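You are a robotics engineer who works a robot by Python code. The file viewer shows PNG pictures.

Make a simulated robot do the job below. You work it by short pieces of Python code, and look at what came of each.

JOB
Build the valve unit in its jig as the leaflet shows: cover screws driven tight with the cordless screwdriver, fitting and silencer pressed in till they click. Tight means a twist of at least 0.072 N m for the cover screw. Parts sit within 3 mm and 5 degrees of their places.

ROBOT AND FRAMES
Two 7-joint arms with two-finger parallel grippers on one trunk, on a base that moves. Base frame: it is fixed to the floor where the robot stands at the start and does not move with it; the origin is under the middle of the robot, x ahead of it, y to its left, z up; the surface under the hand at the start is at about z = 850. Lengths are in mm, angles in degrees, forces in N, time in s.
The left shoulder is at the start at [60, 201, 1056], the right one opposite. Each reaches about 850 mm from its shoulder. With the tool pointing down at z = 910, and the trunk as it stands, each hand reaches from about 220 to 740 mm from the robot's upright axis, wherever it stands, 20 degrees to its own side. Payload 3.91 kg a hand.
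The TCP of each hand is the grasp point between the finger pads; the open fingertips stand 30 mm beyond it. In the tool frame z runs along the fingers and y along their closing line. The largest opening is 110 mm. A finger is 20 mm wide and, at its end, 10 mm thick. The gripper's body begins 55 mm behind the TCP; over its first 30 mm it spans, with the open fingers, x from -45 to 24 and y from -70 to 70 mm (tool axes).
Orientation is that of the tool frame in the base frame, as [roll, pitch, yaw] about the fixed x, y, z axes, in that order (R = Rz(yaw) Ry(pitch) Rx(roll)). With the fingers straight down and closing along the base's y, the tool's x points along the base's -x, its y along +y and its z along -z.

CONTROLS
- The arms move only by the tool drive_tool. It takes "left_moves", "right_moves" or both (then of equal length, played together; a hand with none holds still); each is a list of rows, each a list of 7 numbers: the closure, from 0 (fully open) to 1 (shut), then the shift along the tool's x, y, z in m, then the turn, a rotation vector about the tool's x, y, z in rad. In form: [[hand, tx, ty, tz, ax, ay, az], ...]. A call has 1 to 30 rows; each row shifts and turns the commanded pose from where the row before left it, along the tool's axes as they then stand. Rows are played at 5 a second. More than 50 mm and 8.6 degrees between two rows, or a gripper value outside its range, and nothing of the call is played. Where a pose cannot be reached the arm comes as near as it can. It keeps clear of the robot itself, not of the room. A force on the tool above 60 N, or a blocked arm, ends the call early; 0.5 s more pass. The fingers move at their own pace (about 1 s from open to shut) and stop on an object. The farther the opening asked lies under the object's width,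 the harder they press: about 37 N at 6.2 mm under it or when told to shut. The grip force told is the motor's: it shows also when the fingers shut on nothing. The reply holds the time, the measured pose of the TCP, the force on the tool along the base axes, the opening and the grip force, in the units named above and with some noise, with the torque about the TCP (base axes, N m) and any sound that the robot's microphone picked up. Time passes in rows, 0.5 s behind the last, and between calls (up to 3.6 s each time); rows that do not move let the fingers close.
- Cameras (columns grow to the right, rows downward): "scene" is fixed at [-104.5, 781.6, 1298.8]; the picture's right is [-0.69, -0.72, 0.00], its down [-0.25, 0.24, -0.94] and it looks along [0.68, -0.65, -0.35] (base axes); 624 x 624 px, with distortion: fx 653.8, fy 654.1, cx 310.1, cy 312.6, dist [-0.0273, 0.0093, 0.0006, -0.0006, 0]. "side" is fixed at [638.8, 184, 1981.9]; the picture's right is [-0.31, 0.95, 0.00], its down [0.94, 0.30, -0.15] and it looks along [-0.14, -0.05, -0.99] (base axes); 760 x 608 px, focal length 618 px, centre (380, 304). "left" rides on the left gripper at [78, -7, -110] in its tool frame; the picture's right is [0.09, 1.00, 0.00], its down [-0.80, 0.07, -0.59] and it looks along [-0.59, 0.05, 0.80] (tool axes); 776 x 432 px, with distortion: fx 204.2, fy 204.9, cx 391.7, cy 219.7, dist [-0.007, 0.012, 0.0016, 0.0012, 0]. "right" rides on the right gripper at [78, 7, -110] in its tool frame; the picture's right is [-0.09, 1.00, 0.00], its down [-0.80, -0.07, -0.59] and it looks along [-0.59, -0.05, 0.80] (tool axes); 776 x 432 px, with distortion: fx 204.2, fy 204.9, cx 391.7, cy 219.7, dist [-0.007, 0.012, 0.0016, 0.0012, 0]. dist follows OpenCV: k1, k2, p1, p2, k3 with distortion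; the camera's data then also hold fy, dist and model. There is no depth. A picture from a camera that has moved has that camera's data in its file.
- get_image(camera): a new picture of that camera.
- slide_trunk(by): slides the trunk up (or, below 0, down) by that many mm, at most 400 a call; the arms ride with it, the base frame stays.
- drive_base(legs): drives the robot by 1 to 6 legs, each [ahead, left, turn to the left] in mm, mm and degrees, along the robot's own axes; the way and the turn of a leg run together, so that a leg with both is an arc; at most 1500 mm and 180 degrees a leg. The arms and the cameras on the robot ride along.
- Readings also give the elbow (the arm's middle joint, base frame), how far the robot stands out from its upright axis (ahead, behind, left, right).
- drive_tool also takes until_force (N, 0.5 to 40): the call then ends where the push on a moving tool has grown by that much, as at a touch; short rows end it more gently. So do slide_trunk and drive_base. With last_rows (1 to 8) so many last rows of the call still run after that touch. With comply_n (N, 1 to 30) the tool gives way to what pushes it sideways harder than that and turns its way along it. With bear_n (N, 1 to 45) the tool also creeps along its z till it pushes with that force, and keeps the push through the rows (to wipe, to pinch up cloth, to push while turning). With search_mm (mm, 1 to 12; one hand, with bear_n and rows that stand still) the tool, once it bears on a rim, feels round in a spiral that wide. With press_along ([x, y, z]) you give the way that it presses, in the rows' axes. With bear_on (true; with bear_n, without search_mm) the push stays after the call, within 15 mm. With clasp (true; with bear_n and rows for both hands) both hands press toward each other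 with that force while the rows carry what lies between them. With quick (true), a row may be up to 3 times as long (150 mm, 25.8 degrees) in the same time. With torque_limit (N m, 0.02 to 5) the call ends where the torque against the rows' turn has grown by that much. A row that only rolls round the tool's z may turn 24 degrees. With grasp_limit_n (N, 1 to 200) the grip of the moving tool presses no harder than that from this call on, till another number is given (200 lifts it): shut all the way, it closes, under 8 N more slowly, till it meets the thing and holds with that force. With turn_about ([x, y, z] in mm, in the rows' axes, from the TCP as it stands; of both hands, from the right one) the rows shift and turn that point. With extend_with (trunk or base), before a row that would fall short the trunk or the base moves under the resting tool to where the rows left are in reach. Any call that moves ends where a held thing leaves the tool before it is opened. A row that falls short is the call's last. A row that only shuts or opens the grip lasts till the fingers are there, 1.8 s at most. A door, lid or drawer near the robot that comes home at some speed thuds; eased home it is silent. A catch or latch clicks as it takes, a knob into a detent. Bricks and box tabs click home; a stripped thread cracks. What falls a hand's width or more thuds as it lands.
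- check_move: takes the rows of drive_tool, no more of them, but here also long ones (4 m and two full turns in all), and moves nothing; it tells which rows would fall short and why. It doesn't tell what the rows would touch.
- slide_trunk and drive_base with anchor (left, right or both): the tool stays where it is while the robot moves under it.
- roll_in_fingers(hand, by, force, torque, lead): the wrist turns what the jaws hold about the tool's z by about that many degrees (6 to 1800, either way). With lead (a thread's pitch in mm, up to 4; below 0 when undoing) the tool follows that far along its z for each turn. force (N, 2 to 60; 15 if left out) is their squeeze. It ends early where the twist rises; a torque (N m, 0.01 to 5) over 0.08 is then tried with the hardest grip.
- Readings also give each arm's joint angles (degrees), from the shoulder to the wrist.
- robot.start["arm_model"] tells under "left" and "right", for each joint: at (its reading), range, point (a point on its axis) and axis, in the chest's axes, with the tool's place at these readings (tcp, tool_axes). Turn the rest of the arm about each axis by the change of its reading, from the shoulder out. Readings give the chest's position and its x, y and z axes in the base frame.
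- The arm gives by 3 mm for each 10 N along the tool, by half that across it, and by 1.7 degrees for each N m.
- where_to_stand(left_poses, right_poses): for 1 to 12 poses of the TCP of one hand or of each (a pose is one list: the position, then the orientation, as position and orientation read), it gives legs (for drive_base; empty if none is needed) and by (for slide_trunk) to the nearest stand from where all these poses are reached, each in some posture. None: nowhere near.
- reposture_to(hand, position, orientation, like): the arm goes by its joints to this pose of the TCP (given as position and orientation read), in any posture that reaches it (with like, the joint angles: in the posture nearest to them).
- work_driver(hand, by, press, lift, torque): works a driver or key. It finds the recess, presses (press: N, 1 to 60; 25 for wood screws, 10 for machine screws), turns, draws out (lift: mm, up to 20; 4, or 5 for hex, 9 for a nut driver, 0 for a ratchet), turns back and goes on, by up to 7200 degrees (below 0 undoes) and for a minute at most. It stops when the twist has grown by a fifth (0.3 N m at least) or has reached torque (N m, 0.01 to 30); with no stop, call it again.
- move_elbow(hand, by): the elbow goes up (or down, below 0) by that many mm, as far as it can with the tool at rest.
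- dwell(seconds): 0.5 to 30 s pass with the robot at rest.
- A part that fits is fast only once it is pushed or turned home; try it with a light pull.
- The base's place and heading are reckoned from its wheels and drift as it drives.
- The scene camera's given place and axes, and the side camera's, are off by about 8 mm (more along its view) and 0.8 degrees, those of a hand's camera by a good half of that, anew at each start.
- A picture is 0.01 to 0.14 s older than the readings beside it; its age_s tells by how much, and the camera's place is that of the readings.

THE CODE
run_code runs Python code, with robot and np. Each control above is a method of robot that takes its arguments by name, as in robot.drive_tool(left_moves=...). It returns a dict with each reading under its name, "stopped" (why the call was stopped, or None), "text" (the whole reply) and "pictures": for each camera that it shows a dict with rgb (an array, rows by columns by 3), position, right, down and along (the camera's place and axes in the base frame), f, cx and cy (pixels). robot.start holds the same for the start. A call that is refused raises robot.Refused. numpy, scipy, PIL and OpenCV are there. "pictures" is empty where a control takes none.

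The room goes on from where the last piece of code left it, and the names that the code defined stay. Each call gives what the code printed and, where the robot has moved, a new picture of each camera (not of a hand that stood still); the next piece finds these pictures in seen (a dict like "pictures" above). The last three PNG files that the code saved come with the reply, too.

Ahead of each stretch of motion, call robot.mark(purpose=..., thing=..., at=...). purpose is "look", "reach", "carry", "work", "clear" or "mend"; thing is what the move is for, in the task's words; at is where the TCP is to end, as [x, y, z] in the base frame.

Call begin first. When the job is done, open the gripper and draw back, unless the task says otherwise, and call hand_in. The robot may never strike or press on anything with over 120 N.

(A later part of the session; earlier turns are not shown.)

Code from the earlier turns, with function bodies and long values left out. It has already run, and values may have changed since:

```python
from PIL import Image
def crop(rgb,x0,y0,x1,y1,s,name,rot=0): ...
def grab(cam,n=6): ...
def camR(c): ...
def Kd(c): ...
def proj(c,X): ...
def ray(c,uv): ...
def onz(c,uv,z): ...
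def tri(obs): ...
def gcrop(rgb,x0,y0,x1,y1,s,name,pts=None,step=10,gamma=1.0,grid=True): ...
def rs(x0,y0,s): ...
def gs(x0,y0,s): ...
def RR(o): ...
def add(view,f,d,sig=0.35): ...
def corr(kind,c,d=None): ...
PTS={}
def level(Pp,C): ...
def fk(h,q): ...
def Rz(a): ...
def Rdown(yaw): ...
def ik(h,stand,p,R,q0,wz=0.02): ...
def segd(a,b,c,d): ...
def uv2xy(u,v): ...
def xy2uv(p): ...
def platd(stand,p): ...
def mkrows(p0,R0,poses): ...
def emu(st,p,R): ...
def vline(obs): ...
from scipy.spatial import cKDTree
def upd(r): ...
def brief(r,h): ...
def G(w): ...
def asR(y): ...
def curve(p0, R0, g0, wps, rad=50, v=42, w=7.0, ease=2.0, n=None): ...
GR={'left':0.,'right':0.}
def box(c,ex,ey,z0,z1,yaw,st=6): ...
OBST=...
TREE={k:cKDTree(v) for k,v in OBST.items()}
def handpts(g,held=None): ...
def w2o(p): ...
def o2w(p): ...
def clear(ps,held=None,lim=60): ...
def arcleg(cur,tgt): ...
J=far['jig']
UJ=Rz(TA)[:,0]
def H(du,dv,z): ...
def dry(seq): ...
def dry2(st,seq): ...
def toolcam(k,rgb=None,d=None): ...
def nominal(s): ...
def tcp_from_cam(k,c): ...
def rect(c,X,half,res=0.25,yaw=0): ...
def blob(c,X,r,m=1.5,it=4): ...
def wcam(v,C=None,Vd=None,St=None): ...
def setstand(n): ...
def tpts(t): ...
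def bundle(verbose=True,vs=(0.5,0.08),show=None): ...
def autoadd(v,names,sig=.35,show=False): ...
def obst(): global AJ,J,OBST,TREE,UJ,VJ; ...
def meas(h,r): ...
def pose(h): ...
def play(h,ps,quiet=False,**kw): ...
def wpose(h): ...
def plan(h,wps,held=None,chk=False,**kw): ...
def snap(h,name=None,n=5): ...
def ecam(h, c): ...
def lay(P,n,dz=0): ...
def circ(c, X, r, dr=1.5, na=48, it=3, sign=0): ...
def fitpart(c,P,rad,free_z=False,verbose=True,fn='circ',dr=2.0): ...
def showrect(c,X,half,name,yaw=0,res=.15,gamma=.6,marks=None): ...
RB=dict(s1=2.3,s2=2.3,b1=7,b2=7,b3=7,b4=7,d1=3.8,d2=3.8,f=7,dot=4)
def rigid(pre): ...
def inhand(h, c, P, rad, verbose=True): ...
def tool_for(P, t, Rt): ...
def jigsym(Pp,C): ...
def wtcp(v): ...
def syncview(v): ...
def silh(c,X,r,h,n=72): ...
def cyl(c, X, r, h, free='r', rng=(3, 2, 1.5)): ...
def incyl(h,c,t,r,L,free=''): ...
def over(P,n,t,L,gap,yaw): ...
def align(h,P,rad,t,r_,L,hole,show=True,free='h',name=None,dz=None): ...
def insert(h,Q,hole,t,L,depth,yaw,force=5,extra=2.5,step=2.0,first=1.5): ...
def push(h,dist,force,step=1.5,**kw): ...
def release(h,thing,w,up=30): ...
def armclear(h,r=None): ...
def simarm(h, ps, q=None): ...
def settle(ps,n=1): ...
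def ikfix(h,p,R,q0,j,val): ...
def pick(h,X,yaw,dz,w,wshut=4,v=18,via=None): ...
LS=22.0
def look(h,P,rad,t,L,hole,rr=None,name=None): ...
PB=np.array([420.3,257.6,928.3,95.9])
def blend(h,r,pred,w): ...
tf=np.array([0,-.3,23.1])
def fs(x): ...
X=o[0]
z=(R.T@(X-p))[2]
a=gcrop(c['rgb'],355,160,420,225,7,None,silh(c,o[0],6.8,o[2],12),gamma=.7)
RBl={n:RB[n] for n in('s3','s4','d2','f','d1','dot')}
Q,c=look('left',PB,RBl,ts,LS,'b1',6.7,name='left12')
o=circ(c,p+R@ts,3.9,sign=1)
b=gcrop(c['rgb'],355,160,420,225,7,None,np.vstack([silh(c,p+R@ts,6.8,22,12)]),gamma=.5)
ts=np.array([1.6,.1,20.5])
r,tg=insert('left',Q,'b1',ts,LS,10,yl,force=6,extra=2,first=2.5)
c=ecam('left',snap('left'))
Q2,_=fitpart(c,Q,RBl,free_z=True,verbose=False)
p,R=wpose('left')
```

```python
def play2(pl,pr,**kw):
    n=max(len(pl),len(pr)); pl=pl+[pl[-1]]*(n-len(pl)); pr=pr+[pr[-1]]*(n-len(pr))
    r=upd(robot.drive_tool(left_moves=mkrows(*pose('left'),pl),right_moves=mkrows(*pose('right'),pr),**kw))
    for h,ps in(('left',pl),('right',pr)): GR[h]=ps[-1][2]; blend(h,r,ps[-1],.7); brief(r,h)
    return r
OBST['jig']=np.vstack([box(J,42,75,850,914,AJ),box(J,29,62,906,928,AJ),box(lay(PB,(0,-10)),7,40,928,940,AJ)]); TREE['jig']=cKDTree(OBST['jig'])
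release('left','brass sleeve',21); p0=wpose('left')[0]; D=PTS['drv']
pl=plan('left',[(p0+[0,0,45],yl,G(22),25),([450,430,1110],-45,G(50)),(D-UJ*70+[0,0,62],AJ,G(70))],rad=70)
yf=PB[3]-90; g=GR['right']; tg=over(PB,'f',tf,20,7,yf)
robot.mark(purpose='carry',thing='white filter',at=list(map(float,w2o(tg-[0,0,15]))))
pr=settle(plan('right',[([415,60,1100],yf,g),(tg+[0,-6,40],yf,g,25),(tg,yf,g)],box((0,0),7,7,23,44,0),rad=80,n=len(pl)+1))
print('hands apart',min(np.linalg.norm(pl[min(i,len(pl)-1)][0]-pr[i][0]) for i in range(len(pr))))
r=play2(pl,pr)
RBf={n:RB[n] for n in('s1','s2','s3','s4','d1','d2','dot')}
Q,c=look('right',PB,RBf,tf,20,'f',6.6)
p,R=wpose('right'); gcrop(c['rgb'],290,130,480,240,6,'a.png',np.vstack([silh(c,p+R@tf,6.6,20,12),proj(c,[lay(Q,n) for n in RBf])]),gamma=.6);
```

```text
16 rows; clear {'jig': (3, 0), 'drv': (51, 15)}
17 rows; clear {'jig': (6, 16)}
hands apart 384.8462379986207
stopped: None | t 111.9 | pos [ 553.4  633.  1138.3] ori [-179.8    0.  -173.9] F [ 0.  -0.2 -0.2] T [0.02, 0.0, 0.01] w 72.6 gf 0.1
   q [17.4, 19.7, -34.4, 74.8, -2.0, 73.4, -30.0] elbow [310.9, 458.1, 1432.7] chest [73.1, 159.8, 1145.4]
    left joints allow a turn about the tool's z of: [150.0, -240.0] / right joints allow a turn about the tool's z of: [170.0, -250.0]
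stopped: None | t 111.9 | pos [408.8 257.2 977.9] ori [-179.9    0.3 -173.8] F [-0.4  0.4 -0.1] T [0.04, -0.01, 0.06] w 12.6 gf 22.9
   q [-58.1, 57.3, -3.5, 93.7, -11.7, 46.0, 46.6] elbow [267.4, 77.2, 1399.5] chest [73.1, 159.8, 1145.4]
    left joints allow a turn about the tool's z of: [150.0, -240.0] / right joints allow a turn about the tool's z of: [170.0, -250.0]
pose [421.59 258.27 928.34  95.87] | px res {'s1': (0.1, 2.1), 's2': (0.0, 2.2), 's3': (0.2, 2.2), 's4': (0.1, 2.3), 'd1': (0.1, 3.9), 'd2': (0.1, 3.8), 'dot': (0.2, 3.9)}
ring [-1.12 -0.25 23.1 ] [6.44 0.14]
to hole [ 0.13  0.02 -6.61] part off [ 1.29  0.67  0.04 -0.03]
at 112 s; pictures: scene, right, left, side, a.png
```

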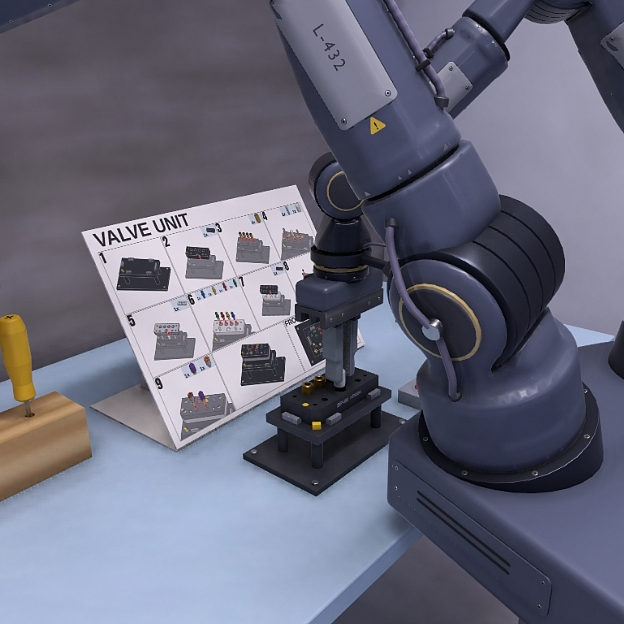

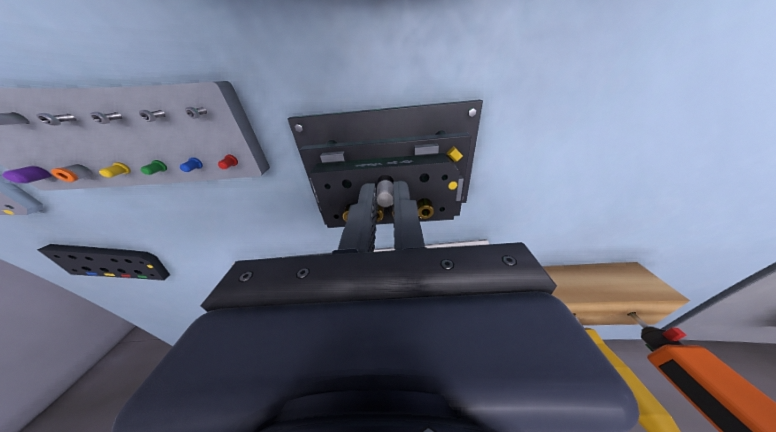

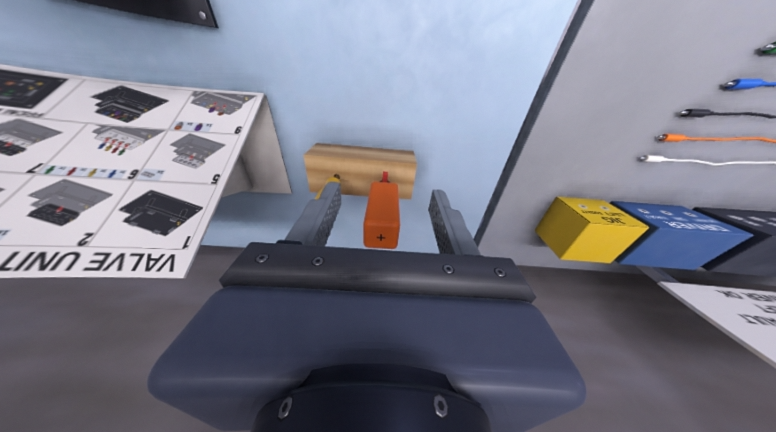

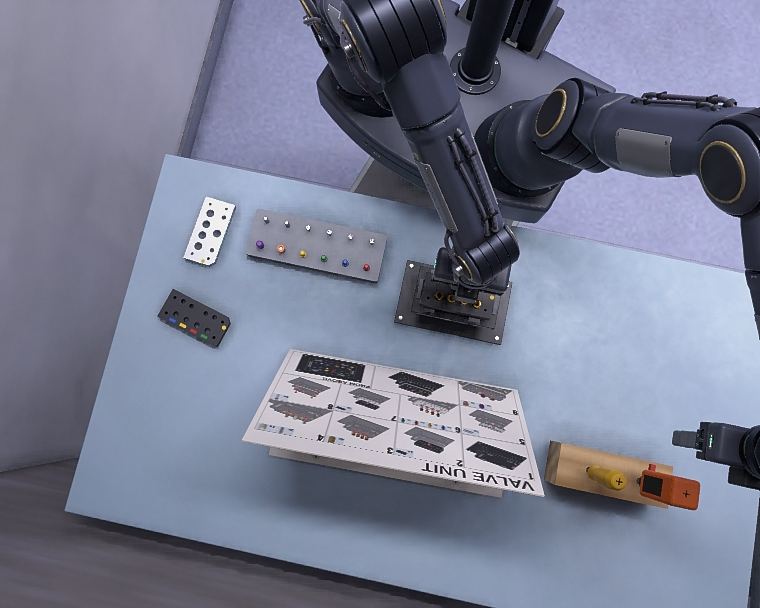

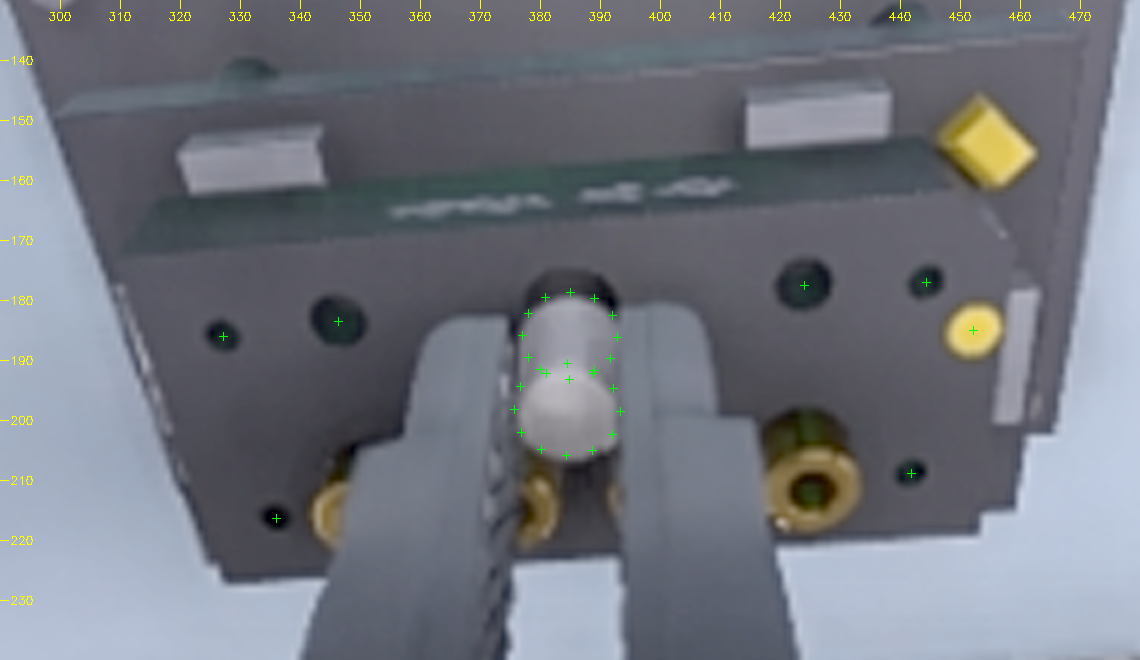

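```python
tf=np.array([-.9,-.2,23.1])
r,tg=insert('right',Q,'f',tf,20,9,yf,force=5,extra=2,first=2.5)
cr=c; c=ecam('right',snap('right')); Q2,_=fitpart(c,Q,RBf,free_z=True,verbose=False); p,R=wpose('right'); print('hole in tool',R.T@(lay(Q2,'f')-p),tf)
a=gcrop(cr['rgb'],610,300,710,370,8,None,gamma=.6); 
cl=ecam('left',snap('left','left13')); b=gcrop(cl['rgb'],355,160,415,230,8,None,gamma=.6)
Image.fromarray(np.hstack([a,b])).save('a.png')
gcrop(cr['rgb'],0,95,260,200,5,'b.png',gamma=.8);
```

```text
shift [-0.69 -0.18] gap 6.6
stopped: stopped in row 9 (right hand): the force on the tool changed by as much as was asked; the commanded pose now lies on the row's line, as far along as the tool got | t 114.4 | pos [406.7 257.7 964.7] ori [-179.9    0.2 -173.8] F [-0.9  0.  -0.2] T [-0.01, -0.02, 0.0] w 12.6 gf 23.5
   q [-58.1, 58.9, -3.7, 94.4, -11.8, 43.9, 46.9] elbow [271.9, 80.9, 1393.9] chest [73.2, 159.9, 1145.4]
    right joints allow a turn about the tool's z of: [170.0, -250.0] / stopped in row 9 (right hand): the force on the tool changed by as much as was asked; the commanded pose now lies on the row's line, as far along as the tool got
depth 6.7
hole in tool [-1.63 -0.06 35.26] [-0.9 -0.2 23.1]
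at 114 s; pictures: scene, right, left, side, a.png, b.png
```

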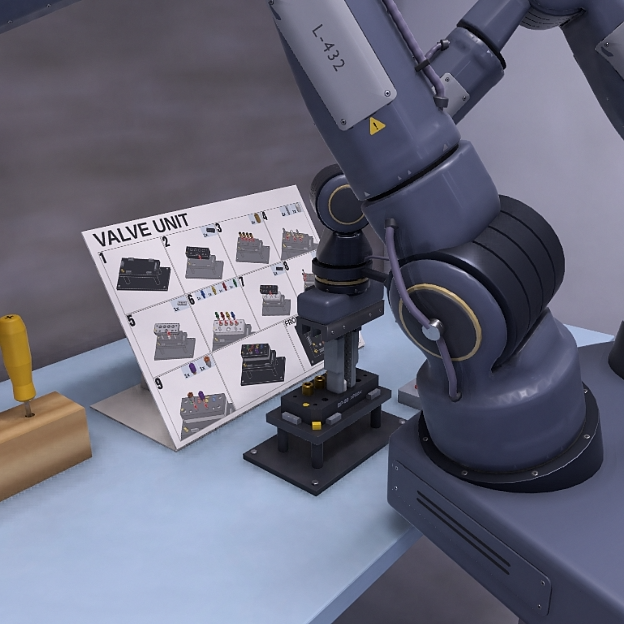

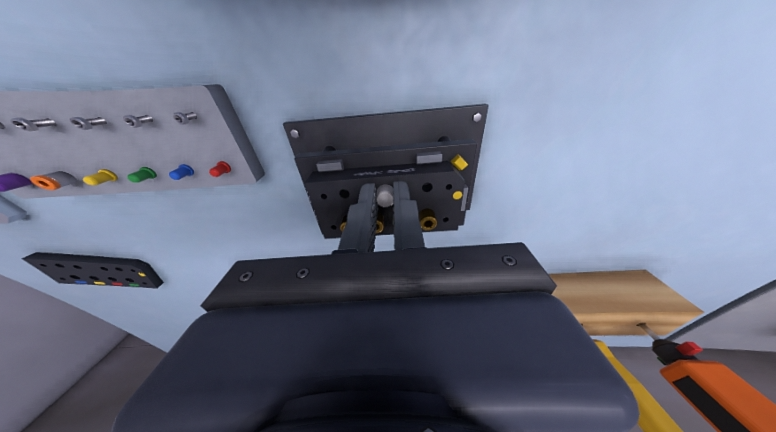

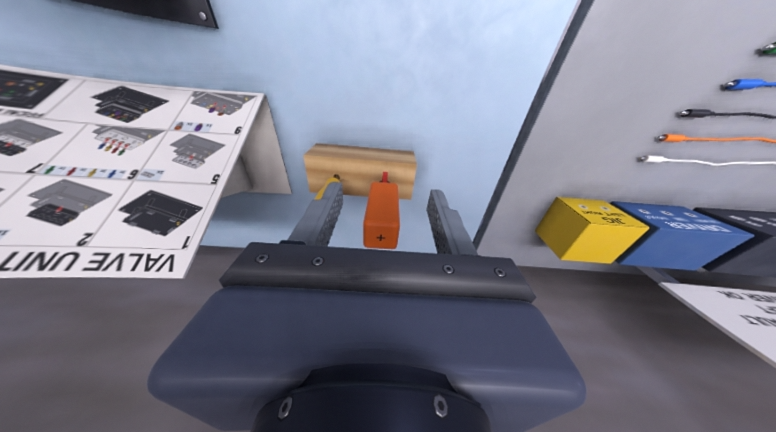

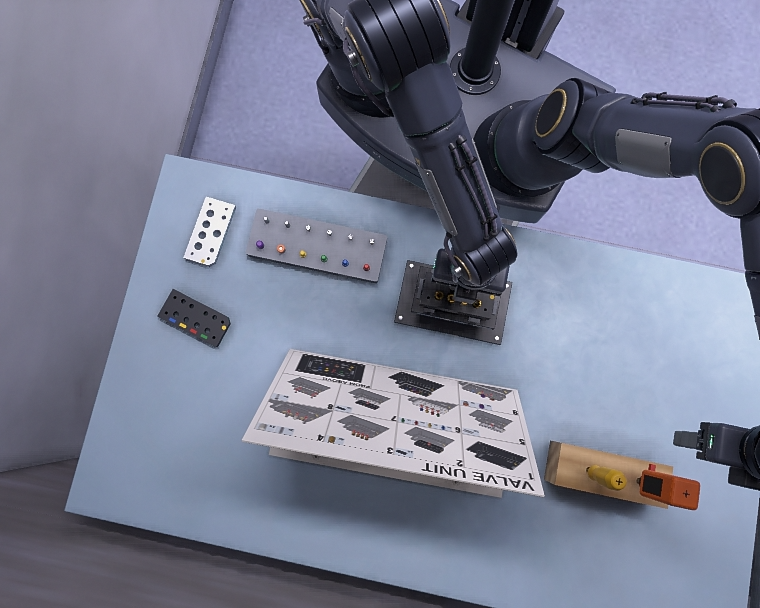

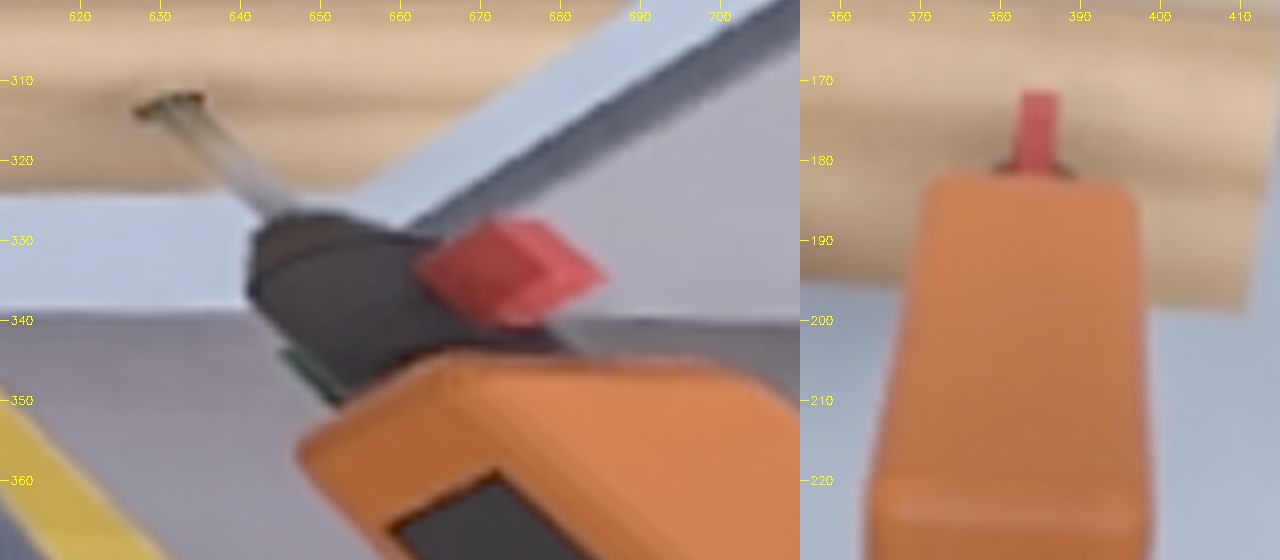

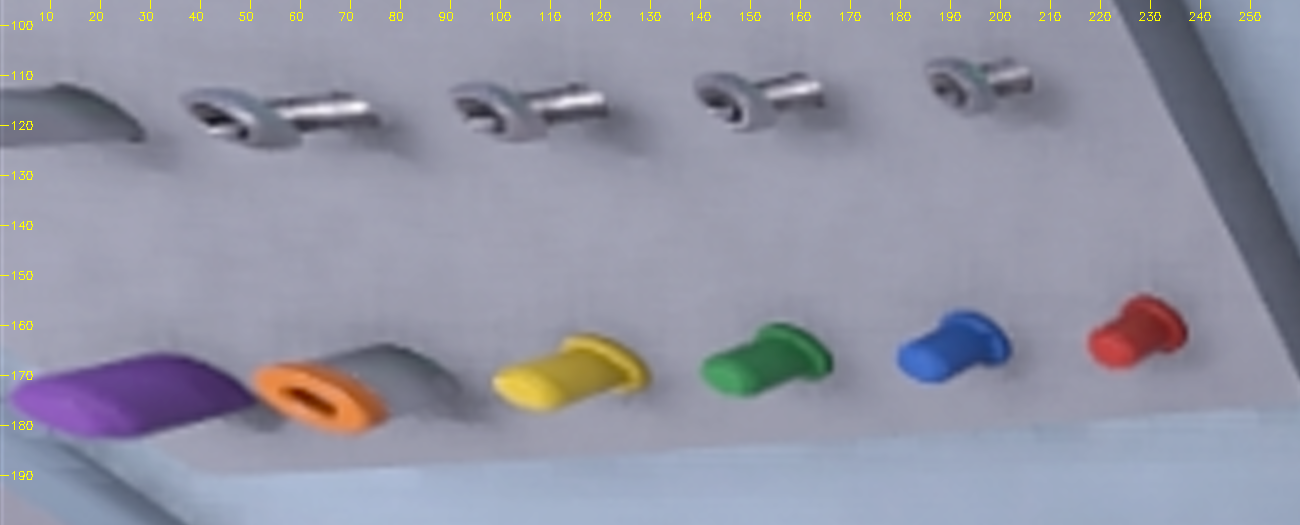

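```python
s0,d0,r0=wcam('scene0'),wcam('side0'),wcam('right0')
f1,f2,f3=rs(320,270,5),rs(140,180,4),gs(280,20,5)
TR={}
for n,a,b,cc in [('red',(496,535),(906,347),(1112,402)),('blue',(568,488),(821,329),(983,430)),('green',(636,443),(735,311),(857,455)),('yellow',(702,401),(650,293),(738,480)),('sil',(819,325),(478,257),(505,531)),('fit',(762,368),(563,274),(621,508)),('pin1',(901,398),(586,173),(598,340)),('pin2',(956,359),(502,155),(472,368)),('sc1',(644,590),(928,244),(1140,218)),('sc2',(714,540),(843,227),(997,253)),('sc3',(780,493),(757,208),(860,284)),('sc4',(841,449),(672,190),(728,314))]:
    TR[n],e=tri([(s0,f1(*a)),(d0,f2(*b)),(r0,f3(*cc))]); print(n,TR[n],np.abs(e).max())
print('tray top',tri([(s0,f1(392,601)),(d0,f2(950,404)),(r0,f3(1160,455))]),tri([(s0,f1(660,697)),(d0,f2(991,223)),(r0,f3(1218,112))]))
def goto_pick(h,thing,X,yaw,w,dz,relthing,wrel,hover=52,zsafe=1000):
    p0,R0=wpose(h); y0=np.degrees(np.arctan2(-R0[1,0],-R0[0,0]))
    if relthing: release(h,relthing,wrel)
    robot.mark(purpose='reach',thing=thing,at=list(map(float,w2o(X+[0,0,dz]))))
    z=max(zsafe,p0[2]+35); d=X[:2]-p0[:2]; d=d/np.linalg.norm(d)
    W=[(np.r_[p0[:2],z],y0,GR[h],22),(np.r_[X[:2]-d*25,max(X[2]+hover+35,z-35)],yaw,G(w),60),(X+[0,0,hover],yaw,G(w))]
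    return play(h,settle(plan(h,W)))
r=goto_pick('right','dowel pin',TR['pin1'],AJ,22,22,'white filter',20)
c=ecam('right',snap('right','right14')); o=cyl(c,TR['pin1']-[0,0,1],3.7,16,'r',rng=(3,2,1.5)); print(o)
gcrop(c['rgb'],300,130,470,215,7,'a.png',np.vstack([silh(c,o[0],o[1],16,8),proj(c,[TR[n] for n in TR])]),gamma=.8)
sc=corr('scene',grab('scene',4)); gcrop(sc['rgb'],285,360,385,415,10,'b.png',proj(sc,[lay(PB,n,12) for n in('b1','b2','b3','b4','f')]),gamma=.7);
```

```text
red [412.11  87.06 882.24] 1.1
blue [416.3   47.49 882.45] 0.9
green [420.38   7.6  882.72] 1.0
yellow [424.21 -31.62 883.4 ] 0.8
sil [ 432.85 -110.78  883.71] 0.6
fit [428.64 -71.4  881.94] 0.2
pin1 [380.84 -76.48 884.66] 0.5
pin2 [ 384.83 -115.87  884.77] 0.4
sc1 [364.11  82.71 881.68] 0.2
sc2 [368.53  42.93 881.61] 0.1
sc3 [372.51   2.97 881.83] 0.2
sc4 [376.67 -36.59 881.94] 0.3
tray top (array([429.25, 113.74, 865.88]), [array([-0.5, -0.2]), array([-0.3,  0.1]), array([ 0.2, -0.6])]) (array([341.62, 105.76, 865.87]), [array([-0.1,  0. ]), array([-0.1,  0. ]), array([ 0.1, -0.1])])
11 rows; clear {'jig': (10, 0), 'tray': (17, 10), 'table': (59, 10)}
stopped: None | t 118.1 | pos [386.8 -77.1 937.2] ori [-179.9    0.  -174.1] F [ 0.3 -0.2  0.5] T [0.03, 0.0, 0.02] w 21.8 gf 0.0
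   q [-20.6, 36.0, -16.4, 125.4, -26.1, 24.4, 12.9] elbow [264.0, -119.2, 1427.7] chest [74.2, 159.6, 1145.9]
    right joints allow a turn about the tool's z of: [240.0, -220.0]
(array([381.02, -76.02, 883.66]), 4.46, 16.0, 0.18)
at 118 s; pictures: scene, right, side, a.png, b.png
```

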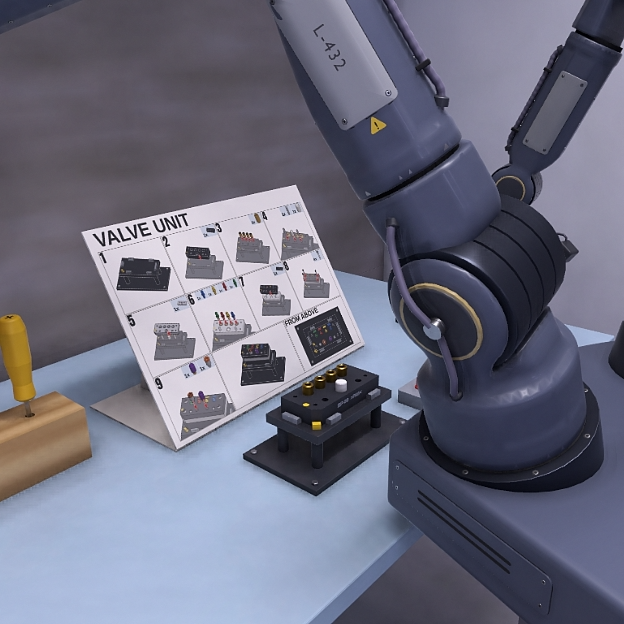

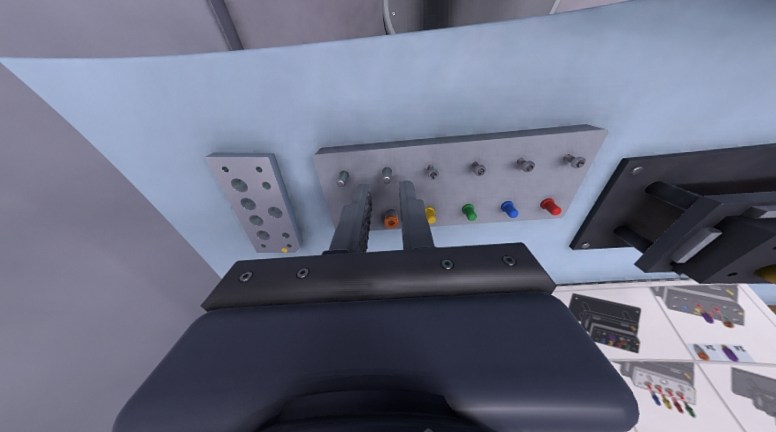

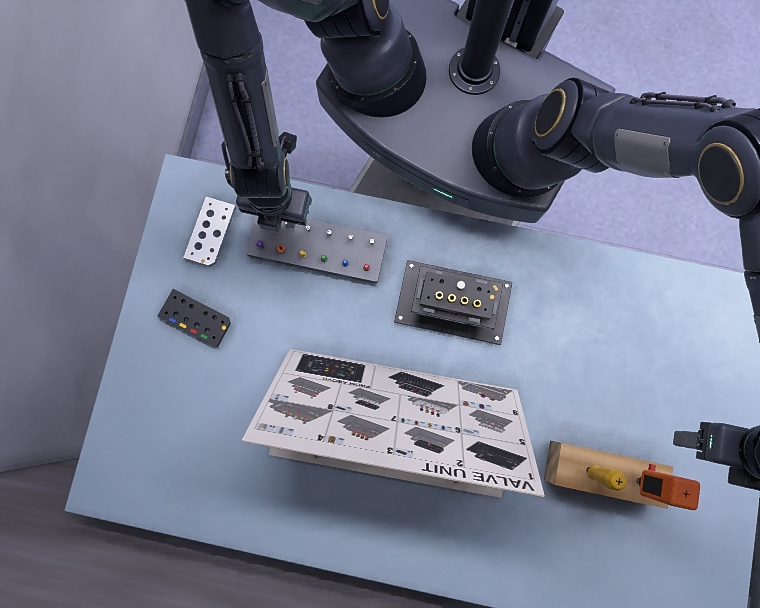

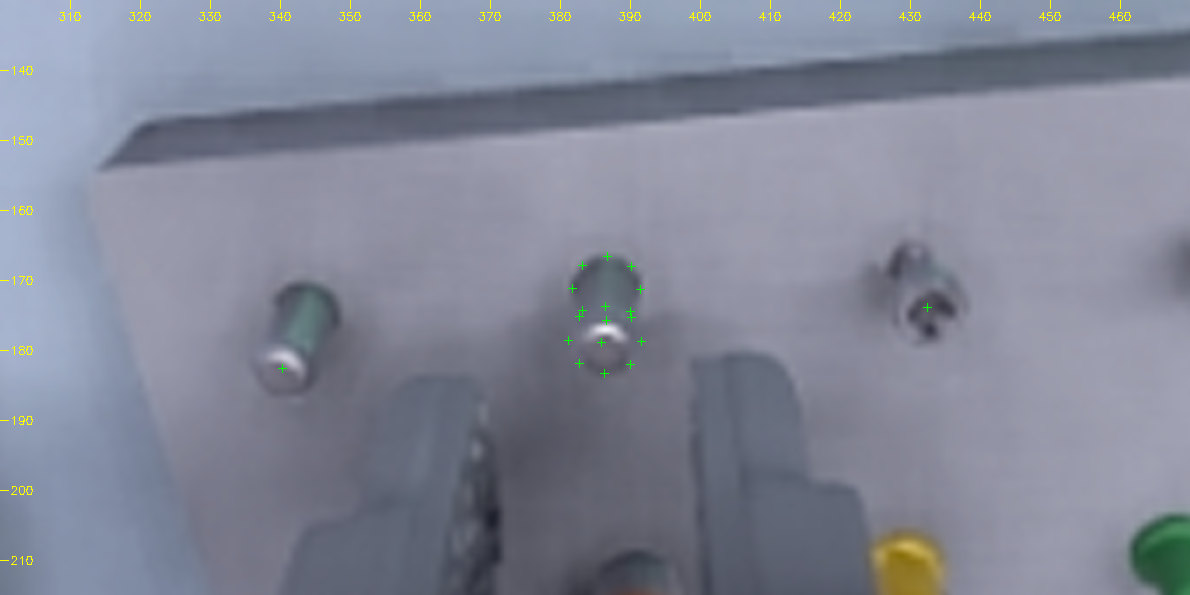

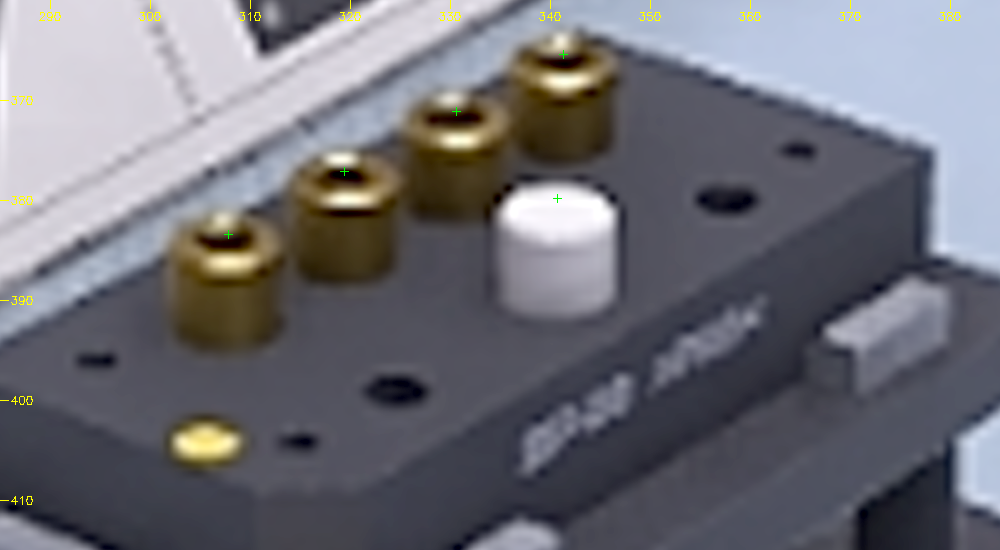

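```python
OBST['jig']=np.vstack([OBST['jig'],box(lay(PB,'f'),7,7,928,939,AJ)]); TREE['jig']=cKDTree(OBST['jig'])
def carry(h,thing,tg,yaw,depth,lift=35,zsafe=1005,held=None,drop=24):
    p0,R0=wpose(h); y0=np.degrees(np.arctan2(-R0[1,0],-R0[0,0])); g=GR[h]
    robot.mark(purpose='carry',thing=thing,at=list(map(float,w2o(tg-[0,0,depth]))))
    d=tg[:2]-p0[:2]; z=max(zsafe,tg[2]+drop)
    W=[(p0+[0,0,lift],y0,g,0),(p0+[0,0,lift+30],y0,g,28),(np.r_[p0[:2]+d*.5,z],(y0+yaw)/2,g,80),(np.r_[tg[:2],z],yaw,g,drop*.7),(tg,yaw,g)]
    return play(h,settle(plan(h,W,held,v=38)))
X=np.array([381.0,-76.2,884.3])
r=pick('right',X,AJ,21,18,wshut=0,v=18); p,R=wpose('right'); tp=R.T@(X-p); print(tp)
c=ecam('right',snap('right')); a=gcrop(c['rgb'],360,160,410,215,10,None,silh(c,X,3.6,18,8),gamma=.7)
if 5<r['right_grip_width']<9:
    tg=over(PB,'d2',np.array([0,0,tp[2]]),34,6,yf)
    r=carry('right','dowel pin',tg,yf,16,lift=22,held=box((0,0),4,4,21,55,0))
    RBp={n:RB[n] for n in('s1','s2','s3','s4','d1','dot')}
    Q,c=look('right',PB,RBp,tp,34,'d2'); p,R=wpose('right')
    b=gcrop(c['rgb'],360,160,410,215,10,None,proj(c,[p+R@[0,0,tp[2]+z] for z in(0,24,28,32,36)]),gamma=.7)
    sc=corr('scene',grab('scene',4)); d=gcrop(sc['rgb'],305,350,345,405,10,None,proj(sc,[p+R@[0,0,tp[2]+z] for z in(0,24,28,32,36)]),gamma=.7)
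    Image.fromarray(np.hstack([a,b,d])).save('a.png')
```

```text
4 rows; clear {'tray': (1, 2), 'table': (28, 3)}
stopped: None | t 120.0 | pos [382.4 -78.1 905.2] ori [-179.9   -0.1 -174. ] F [-0.4  2.3  0.9] T [0.12, -0.02, -0.04] w 6.4 gf 36.9
   q [-19.9, 42.2, -18.0, 125.5, -27.3, 17.8, 14.1] elbow [289.3, -108.7, 1405.1] chest [74.2, 160.0, 1145.9]
    right joints allow a turn about the tool's z of: [250.0, -220.0]
[-0.65  0.54 20.96]
14 rows; clear {'tray': (1, 0), 'table': (12, 0), 'jig': (6, 13)}
stopped: None | t 123.4 | pos [400.8 287.7 989.9] ori [-179.9   -0.1 -174. ] F [ 0.2 -0.6 -0.2] T [0.03, 0.03, 0.03] w 6.3 gf 37.2
   q [-61.0, 58.9, -2.6, 89.2, -10.2, 49.9, 48.7] elbow [261.9, 95.2, 1398.0] chest [73.8, 160.1, 1145.7]
    right joints allow a turn about the tool's z of: [160.0, -260.0]
pose [422.28 258.33 928.94  96.01] | px res {'s1': (0.1, 2.0), 's2': (0.0, 2.3), 's3': (1.1, 3.3), 's4': (0.1, 2.3), 'd1': (0.1, 3.8), 'dot': (0.3, 3.9)}
to hole [ 2.04  0.71 -5.8 ] part off [1.98 0.73 0.64 0.11]
at 123 s; pictures: scene, right, side, a.png
```

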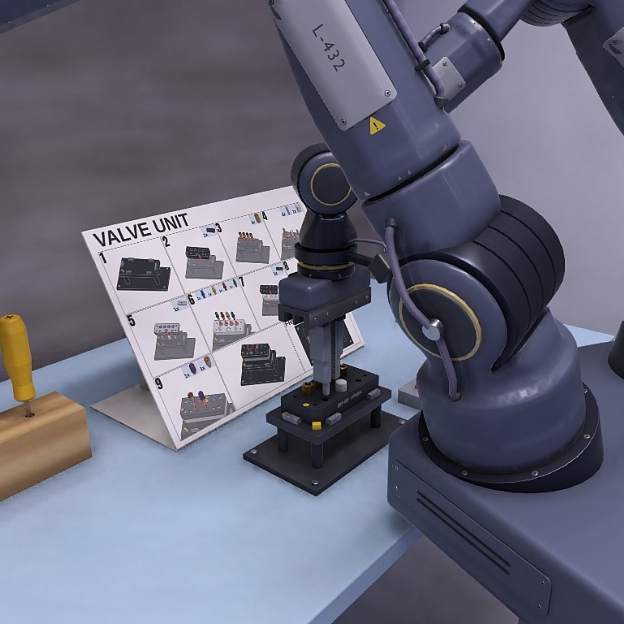

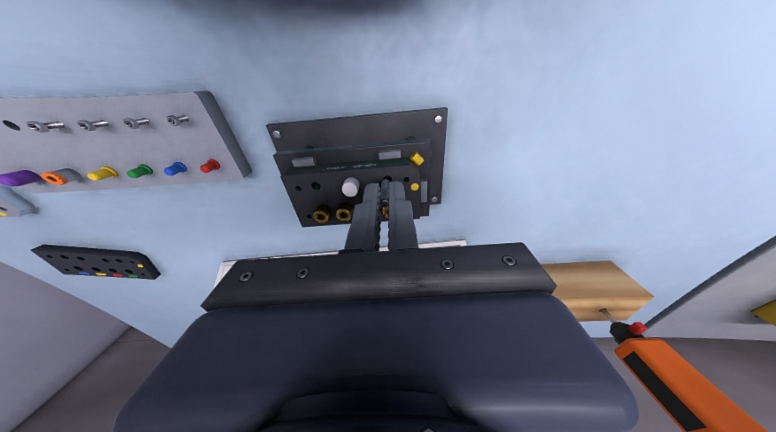

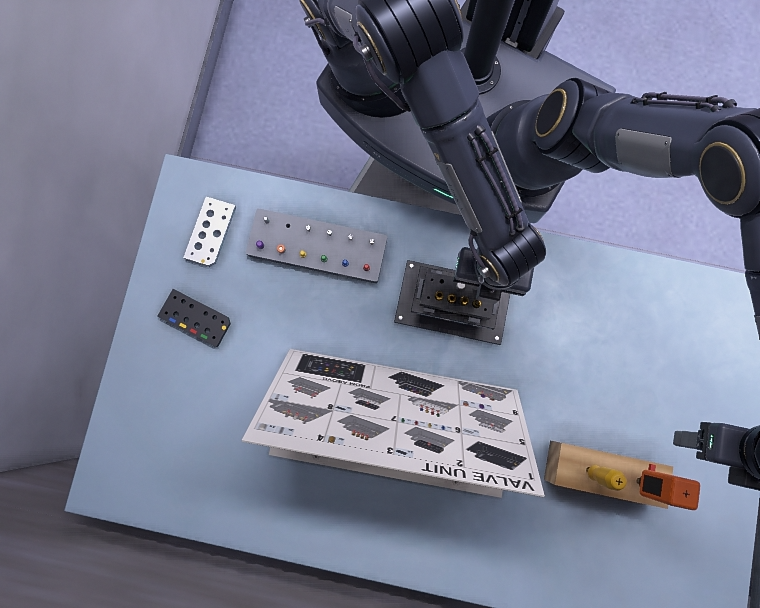

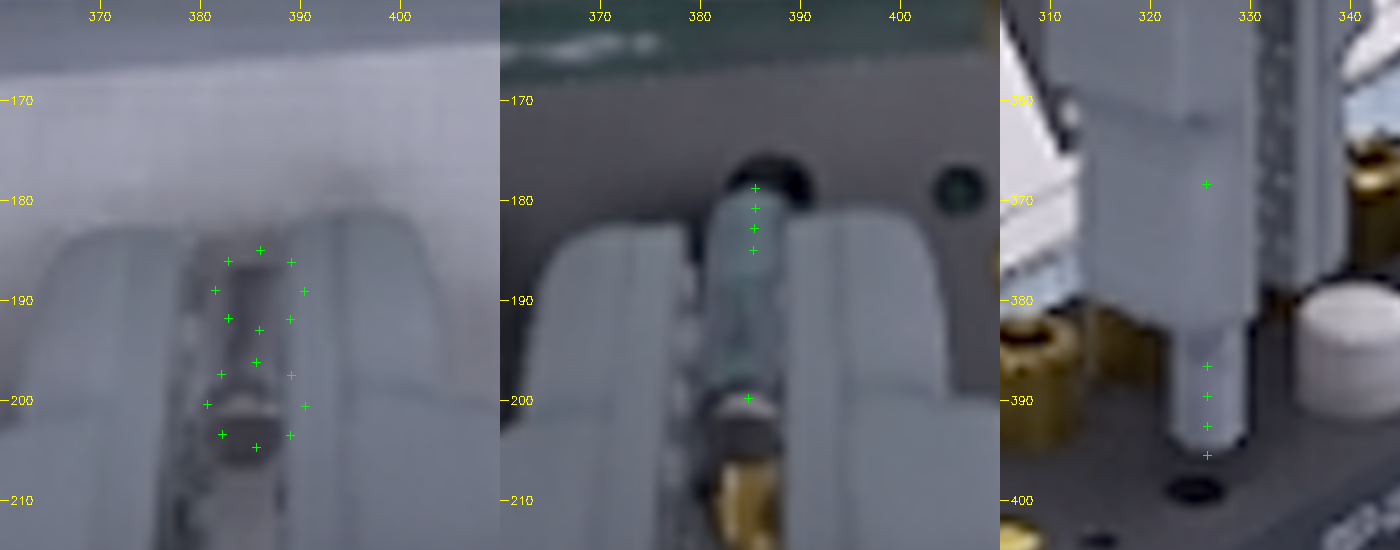

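```python
def tipx(h,uv,z):
    t=toolcam(h); return onz(t,uv,z)
print(tipx('right',(384.3,202.6),21),tipx('right',(385.2,182),55))
tp=np.array([-2.1,-.3,21]); LP=34
r,tg=insert('right',Q,'d2',tp,LP,12,yf,force=6,extra=2,first=2.5)
c=ecam('right',snap('right')); RBp.pop('s3'); Q2,_=fitpart(c,Q,RBp,free_z=True,verbose=False); p,R=wpose('right'); print('hole in tool',R.T@(lay(Q2,'d2')-p),tp)
```

```text
[-2.38 -0.61 21.  ] [-2.1  -0.47 55.  ]
shift [0.49 1.36] gap 5.8
stopped: stopped in row 11 (right hand): the force on the tool changed by as much as was asked; the commanded pose now lies on the row's line, as far along as the tool got | t 126.3 | pos [400.4 290.  971.6] ori [-180.    -0.1 -174. ] F [-2.   0.8 -1.2] T [0.01, -0.01, 0.05] w 6.3 gf 37.4
   q [-60.7, 61.1, -2.8, 89.2, -10.4, 47.6, 48.7] elbow [267.4, 100.8, 1386.5] chest [73.7, 160.2, 1145.7]
    right joints allow a turn about the tool's z of: [160.0, -260.0] / stopped in row 11 (right hand): the force on the tool changed by as much as was asked; the commanded pose now lies on the row's line, as far along as the tool got
depth 12.3
hole in tool [-1.86  0.07 42.12] [-2.1 -0.3 21. ]
at 126 s; pictures: scene, right, side
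```

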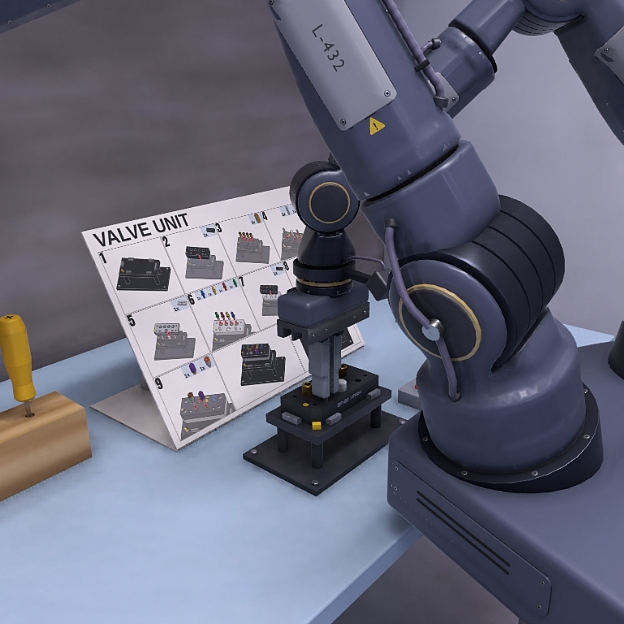

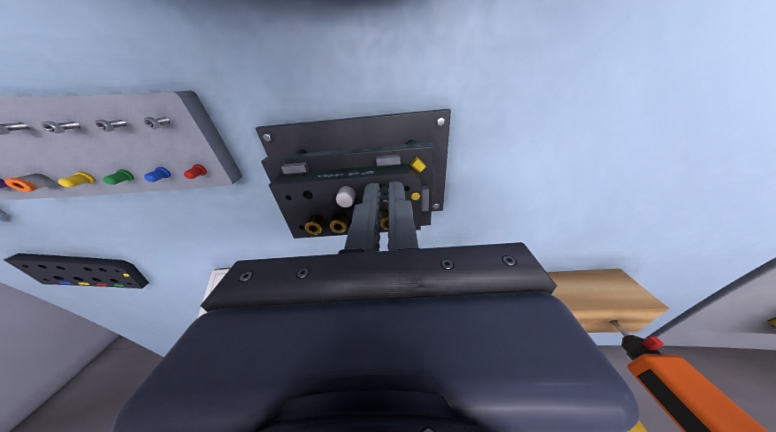

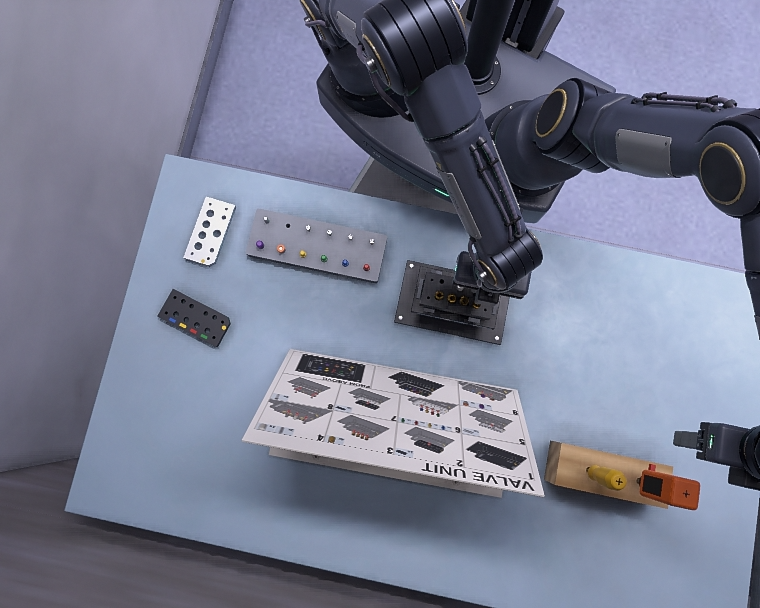

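```python
r=goto_pick('right','dowel pin',TR['pin2'],AJ,20,21,'dowel pin',14,hover=48,zsafe=1000)
c=ecam('right',snap('right')); o=cyl(c,TR['pin2']-[0,0,1],4.2,16,'r',rng=(3,2,1.5)); print(o)
a=gcrop(c['rgb'],360,150,410,205,10,None,silh(c,o[0],o[1],16,8),gamma=.8)
if np.linalg.norm(o[0][:2]-TR['pin2'][:2])<3.5 and 3.2<o[1]<5:
    X=np.r_[o[0][:2]+UJ[:2]*.8,884.3]
    r=pick('right',X,AJ,21,17,wshut=0,v=18); p,R=wpose('right'); tp=R.T@(X-p); print(tp)
    if 5<r['right_grip_width']<9:
        OBST['jig']=np.vstack([OBST['jig'],box(lay(PB,'d2'),4,4,928,950,AJ)]); TREE['jig']=cKDTree(OBST['jig'])
        PB=np.array([421.6,258.3,928.5,95.9])
        tg=over(PB,'d1',np.array([-1,0,tp[2]]),34,6,yf)
        r=carry('right','dowel pin',tg,yf,18,lift=22,held=box((0,0),4,4,21,55,0))
        RBp={n:RB[n] for n in('s1','s2','s3','s4','dot')}
        Q,c=look('right',PB,RBp,tp,34,'d1'); p,R=wpose('right')
        b=gcrop(c['rgb'],360,160,410,215,10,None,proj(c,[p+R@[0,0,tp[2]+z] for z in(0,34)]),gamma=.7)
        sc=corr('scene',grab('scene',4)); d=gcrop(sc['rgb'],310,350,370,405,10,None,proj(sc,[p+R@[0,0,tp[2]+34],lay(PB,'d2',21)]),gamma=.7)
        Image.fromarray(np.hstack([a,b,d])).save('a.png')
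```

```text
13 rows; clear {'jig': (16, 0), 'tray': (13, 12), 'table': (56, 12)}
stopped: None | t 130.1 | pos [ 386.6 -117.4  934.7] ori [ 179.8   -0.1 -173.9] F [-0.4  0.3 -0.5] T [0.0, -0.03, 0.03] w 19.7 gf 0.1
   q [-13.2, 34.4, -16.5, 123.7, -25.9, 24.9, 4.7] elbow [256.3, -140.5, 1422.7] chest [73.2, 158.7, 1145.7]
    right joints allow a turn about the tool's z of: [250.0, -210.0]
(array([ 384.08, -115.46,  883.77]), 3.97, 16.0, 0.14)
4 rows; clear {'tray': (1, 2), 'table': (28, 3)}
stopped: None | t 131.8 | pos [ 391.  -115.3  903.5] ori [-179.8    0.  -173.9] F [-1.2  1.1  1.3] T [0.01, 0.05, 0.03] w 6.6 gf 37.2
   q [-13.4, 40.9, -18.2, 123.0, -26.9, 19.2, 6.5] elbow [287.5, -136.0, 1405.8] chest [73.2, 158.8, 1145.7]
    right joints allow a turn about the tool's z of: [250.0, -210.0]
[ 1.03  0.04 20.37]
13 rows; clear {'tray': (1, 0), 'table': (12, 0), 'jig': (6, 12)}
stopped: None | t 135.1 | pos [408.  223.8 986.5] ori [ 179.9    0.  -173.9] F [0.9 0.1 0.2] T [0.01, 0.0, 0.05] w 6.6 gf 36.7
   q [-55.8, 53.0, -4.3, 98.7, -12.1, 45.0, 44.0] elbow [265.6, 55.0, 1414.4] chest [73.4, 160.1, 1144.7]
    right joints allow a turn about the tool's z of: [170.0, -250.0]
pose [421.19 257.44 929.74  95.89] | px res {'s1': (0.5, 2.6), 's2': (0.4, 1.9), 's3': (0.2, 2.0), 's4': (0.2, 2.2), 'dot': (0.2, 3.9)}
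to hole [ 2.38 -0.92 -3.1 ] part off [-0.41 -0.86  1.24 -0.01]
at 135 s; pictures: scene, right, side, a.png
```

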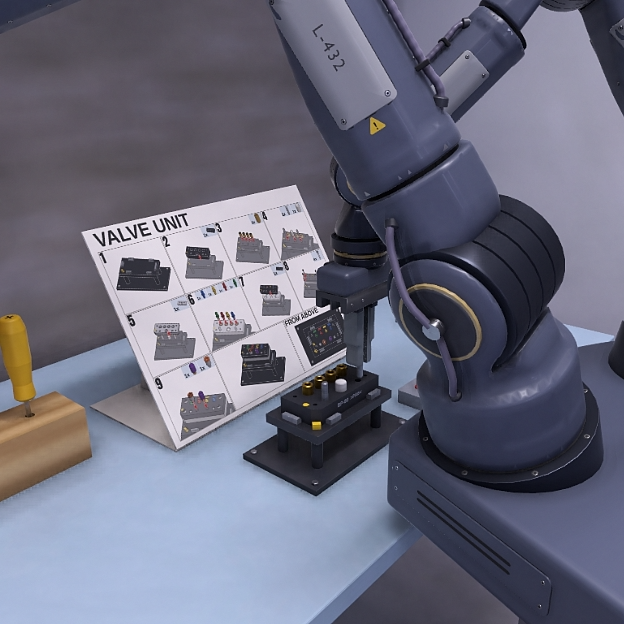

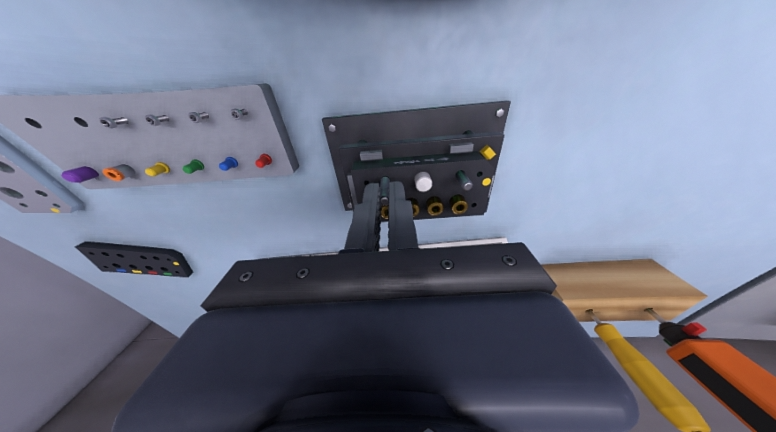

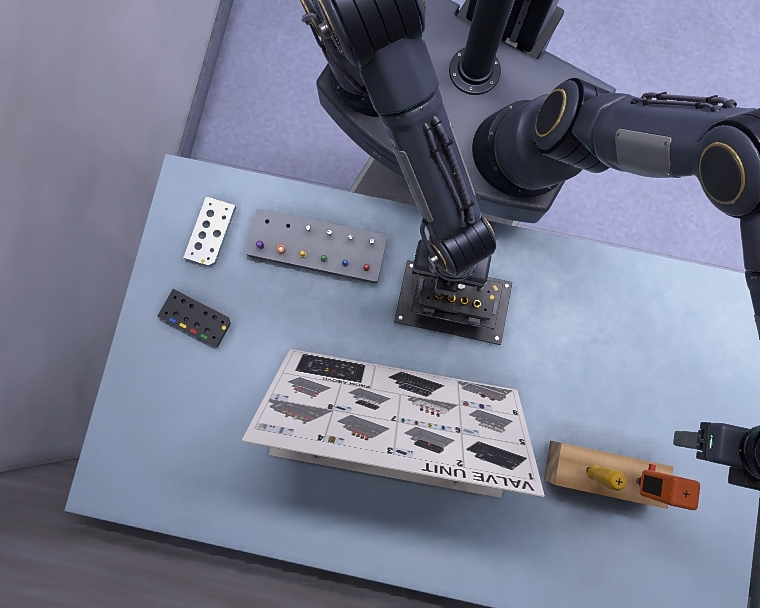

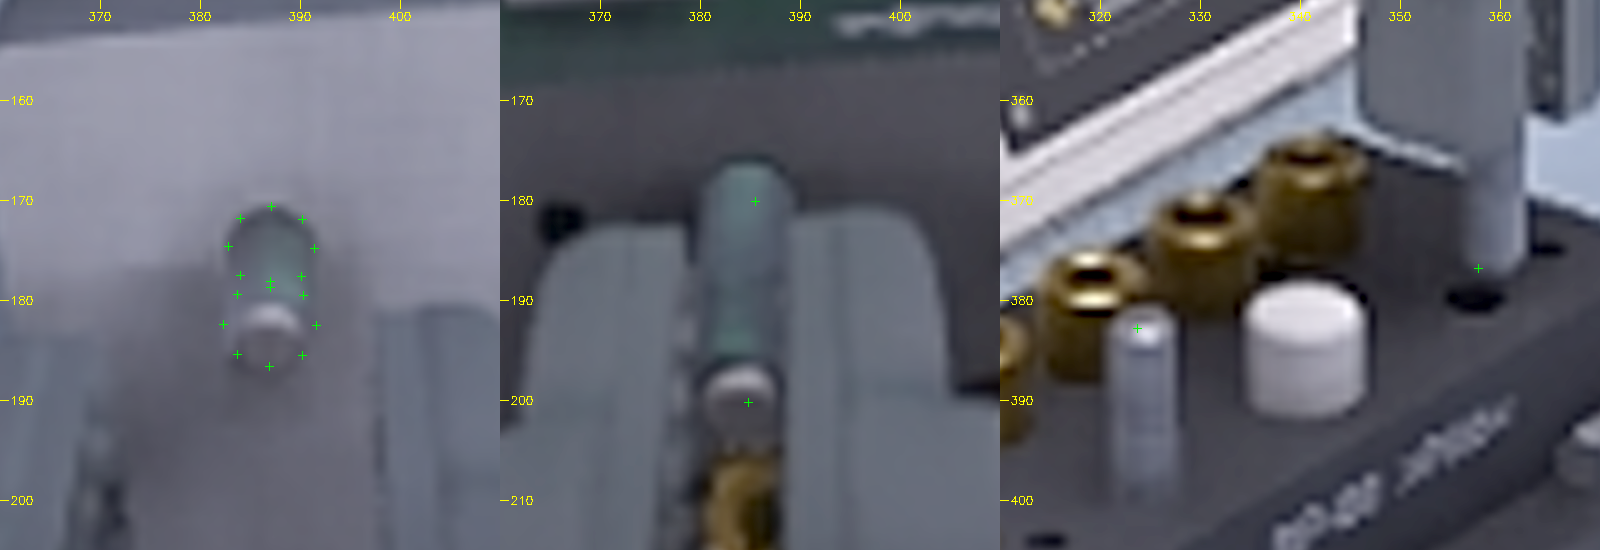

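```python
RBp={n:RB[n] for n in('s1','s3','s4','dot')}
Q,ob=fitpart(c,PB,RBp,free_z=True)
tp=np.array([.5,-.5,20.8]); print(tipx('right',(384.2,200.2),20.8),tipx('right',(384.8,179.4),54.8))
print('to hole',lay(Q,'d1')-(p+R@(tp+[0,0,34])))
Q3,ob=fitpart(c,np.r_[PB[:2],928.0,PB[3]],RBp); print('to hole',lay(Q3,'d1')-(p+R@(tp+[0,0,34])))
tip=tri([(c,(384.8,179.4)),(sc,(359.6,376.2))]); hole=onz(sc,(357.6,379.8),928.2); print(tip,hole,lay(Q3,'d1'),p+R@(tp+[0,0,34]))
```

```text
pose [421.51 257.51 929.64  96.21] | px res {'s1': (0.0, 2.8), 's3': (0.2, 2.0), 's4': (0.1, 2.2), 'dot': (0.2, 3.9)}
[-0.2  -0.46 20.8 ] [ 0.48 -0.56 54.8 ]
to hole [ 2.3  -0.44 -2.77]
pose [420.85 257.92 928.    94.64] | px res {'s1': (1.5, 1.7), 's3': (0.5, 2.0), 's4': (0.3, 2.2), 'dot': (0.4, 3.9)}
to hole [ 0.7   0.34 -4.41]
(array([404.62, 223.06, 934.21]), [array([-0.2, -0.5]), array([-0.3, -0.2])]) [407.04 223.45 928.2 ] [406.57 223.65 928.  ] [405.88 223.31 932.41]
at 135 s; pictures: none, as the robot has not moved
```

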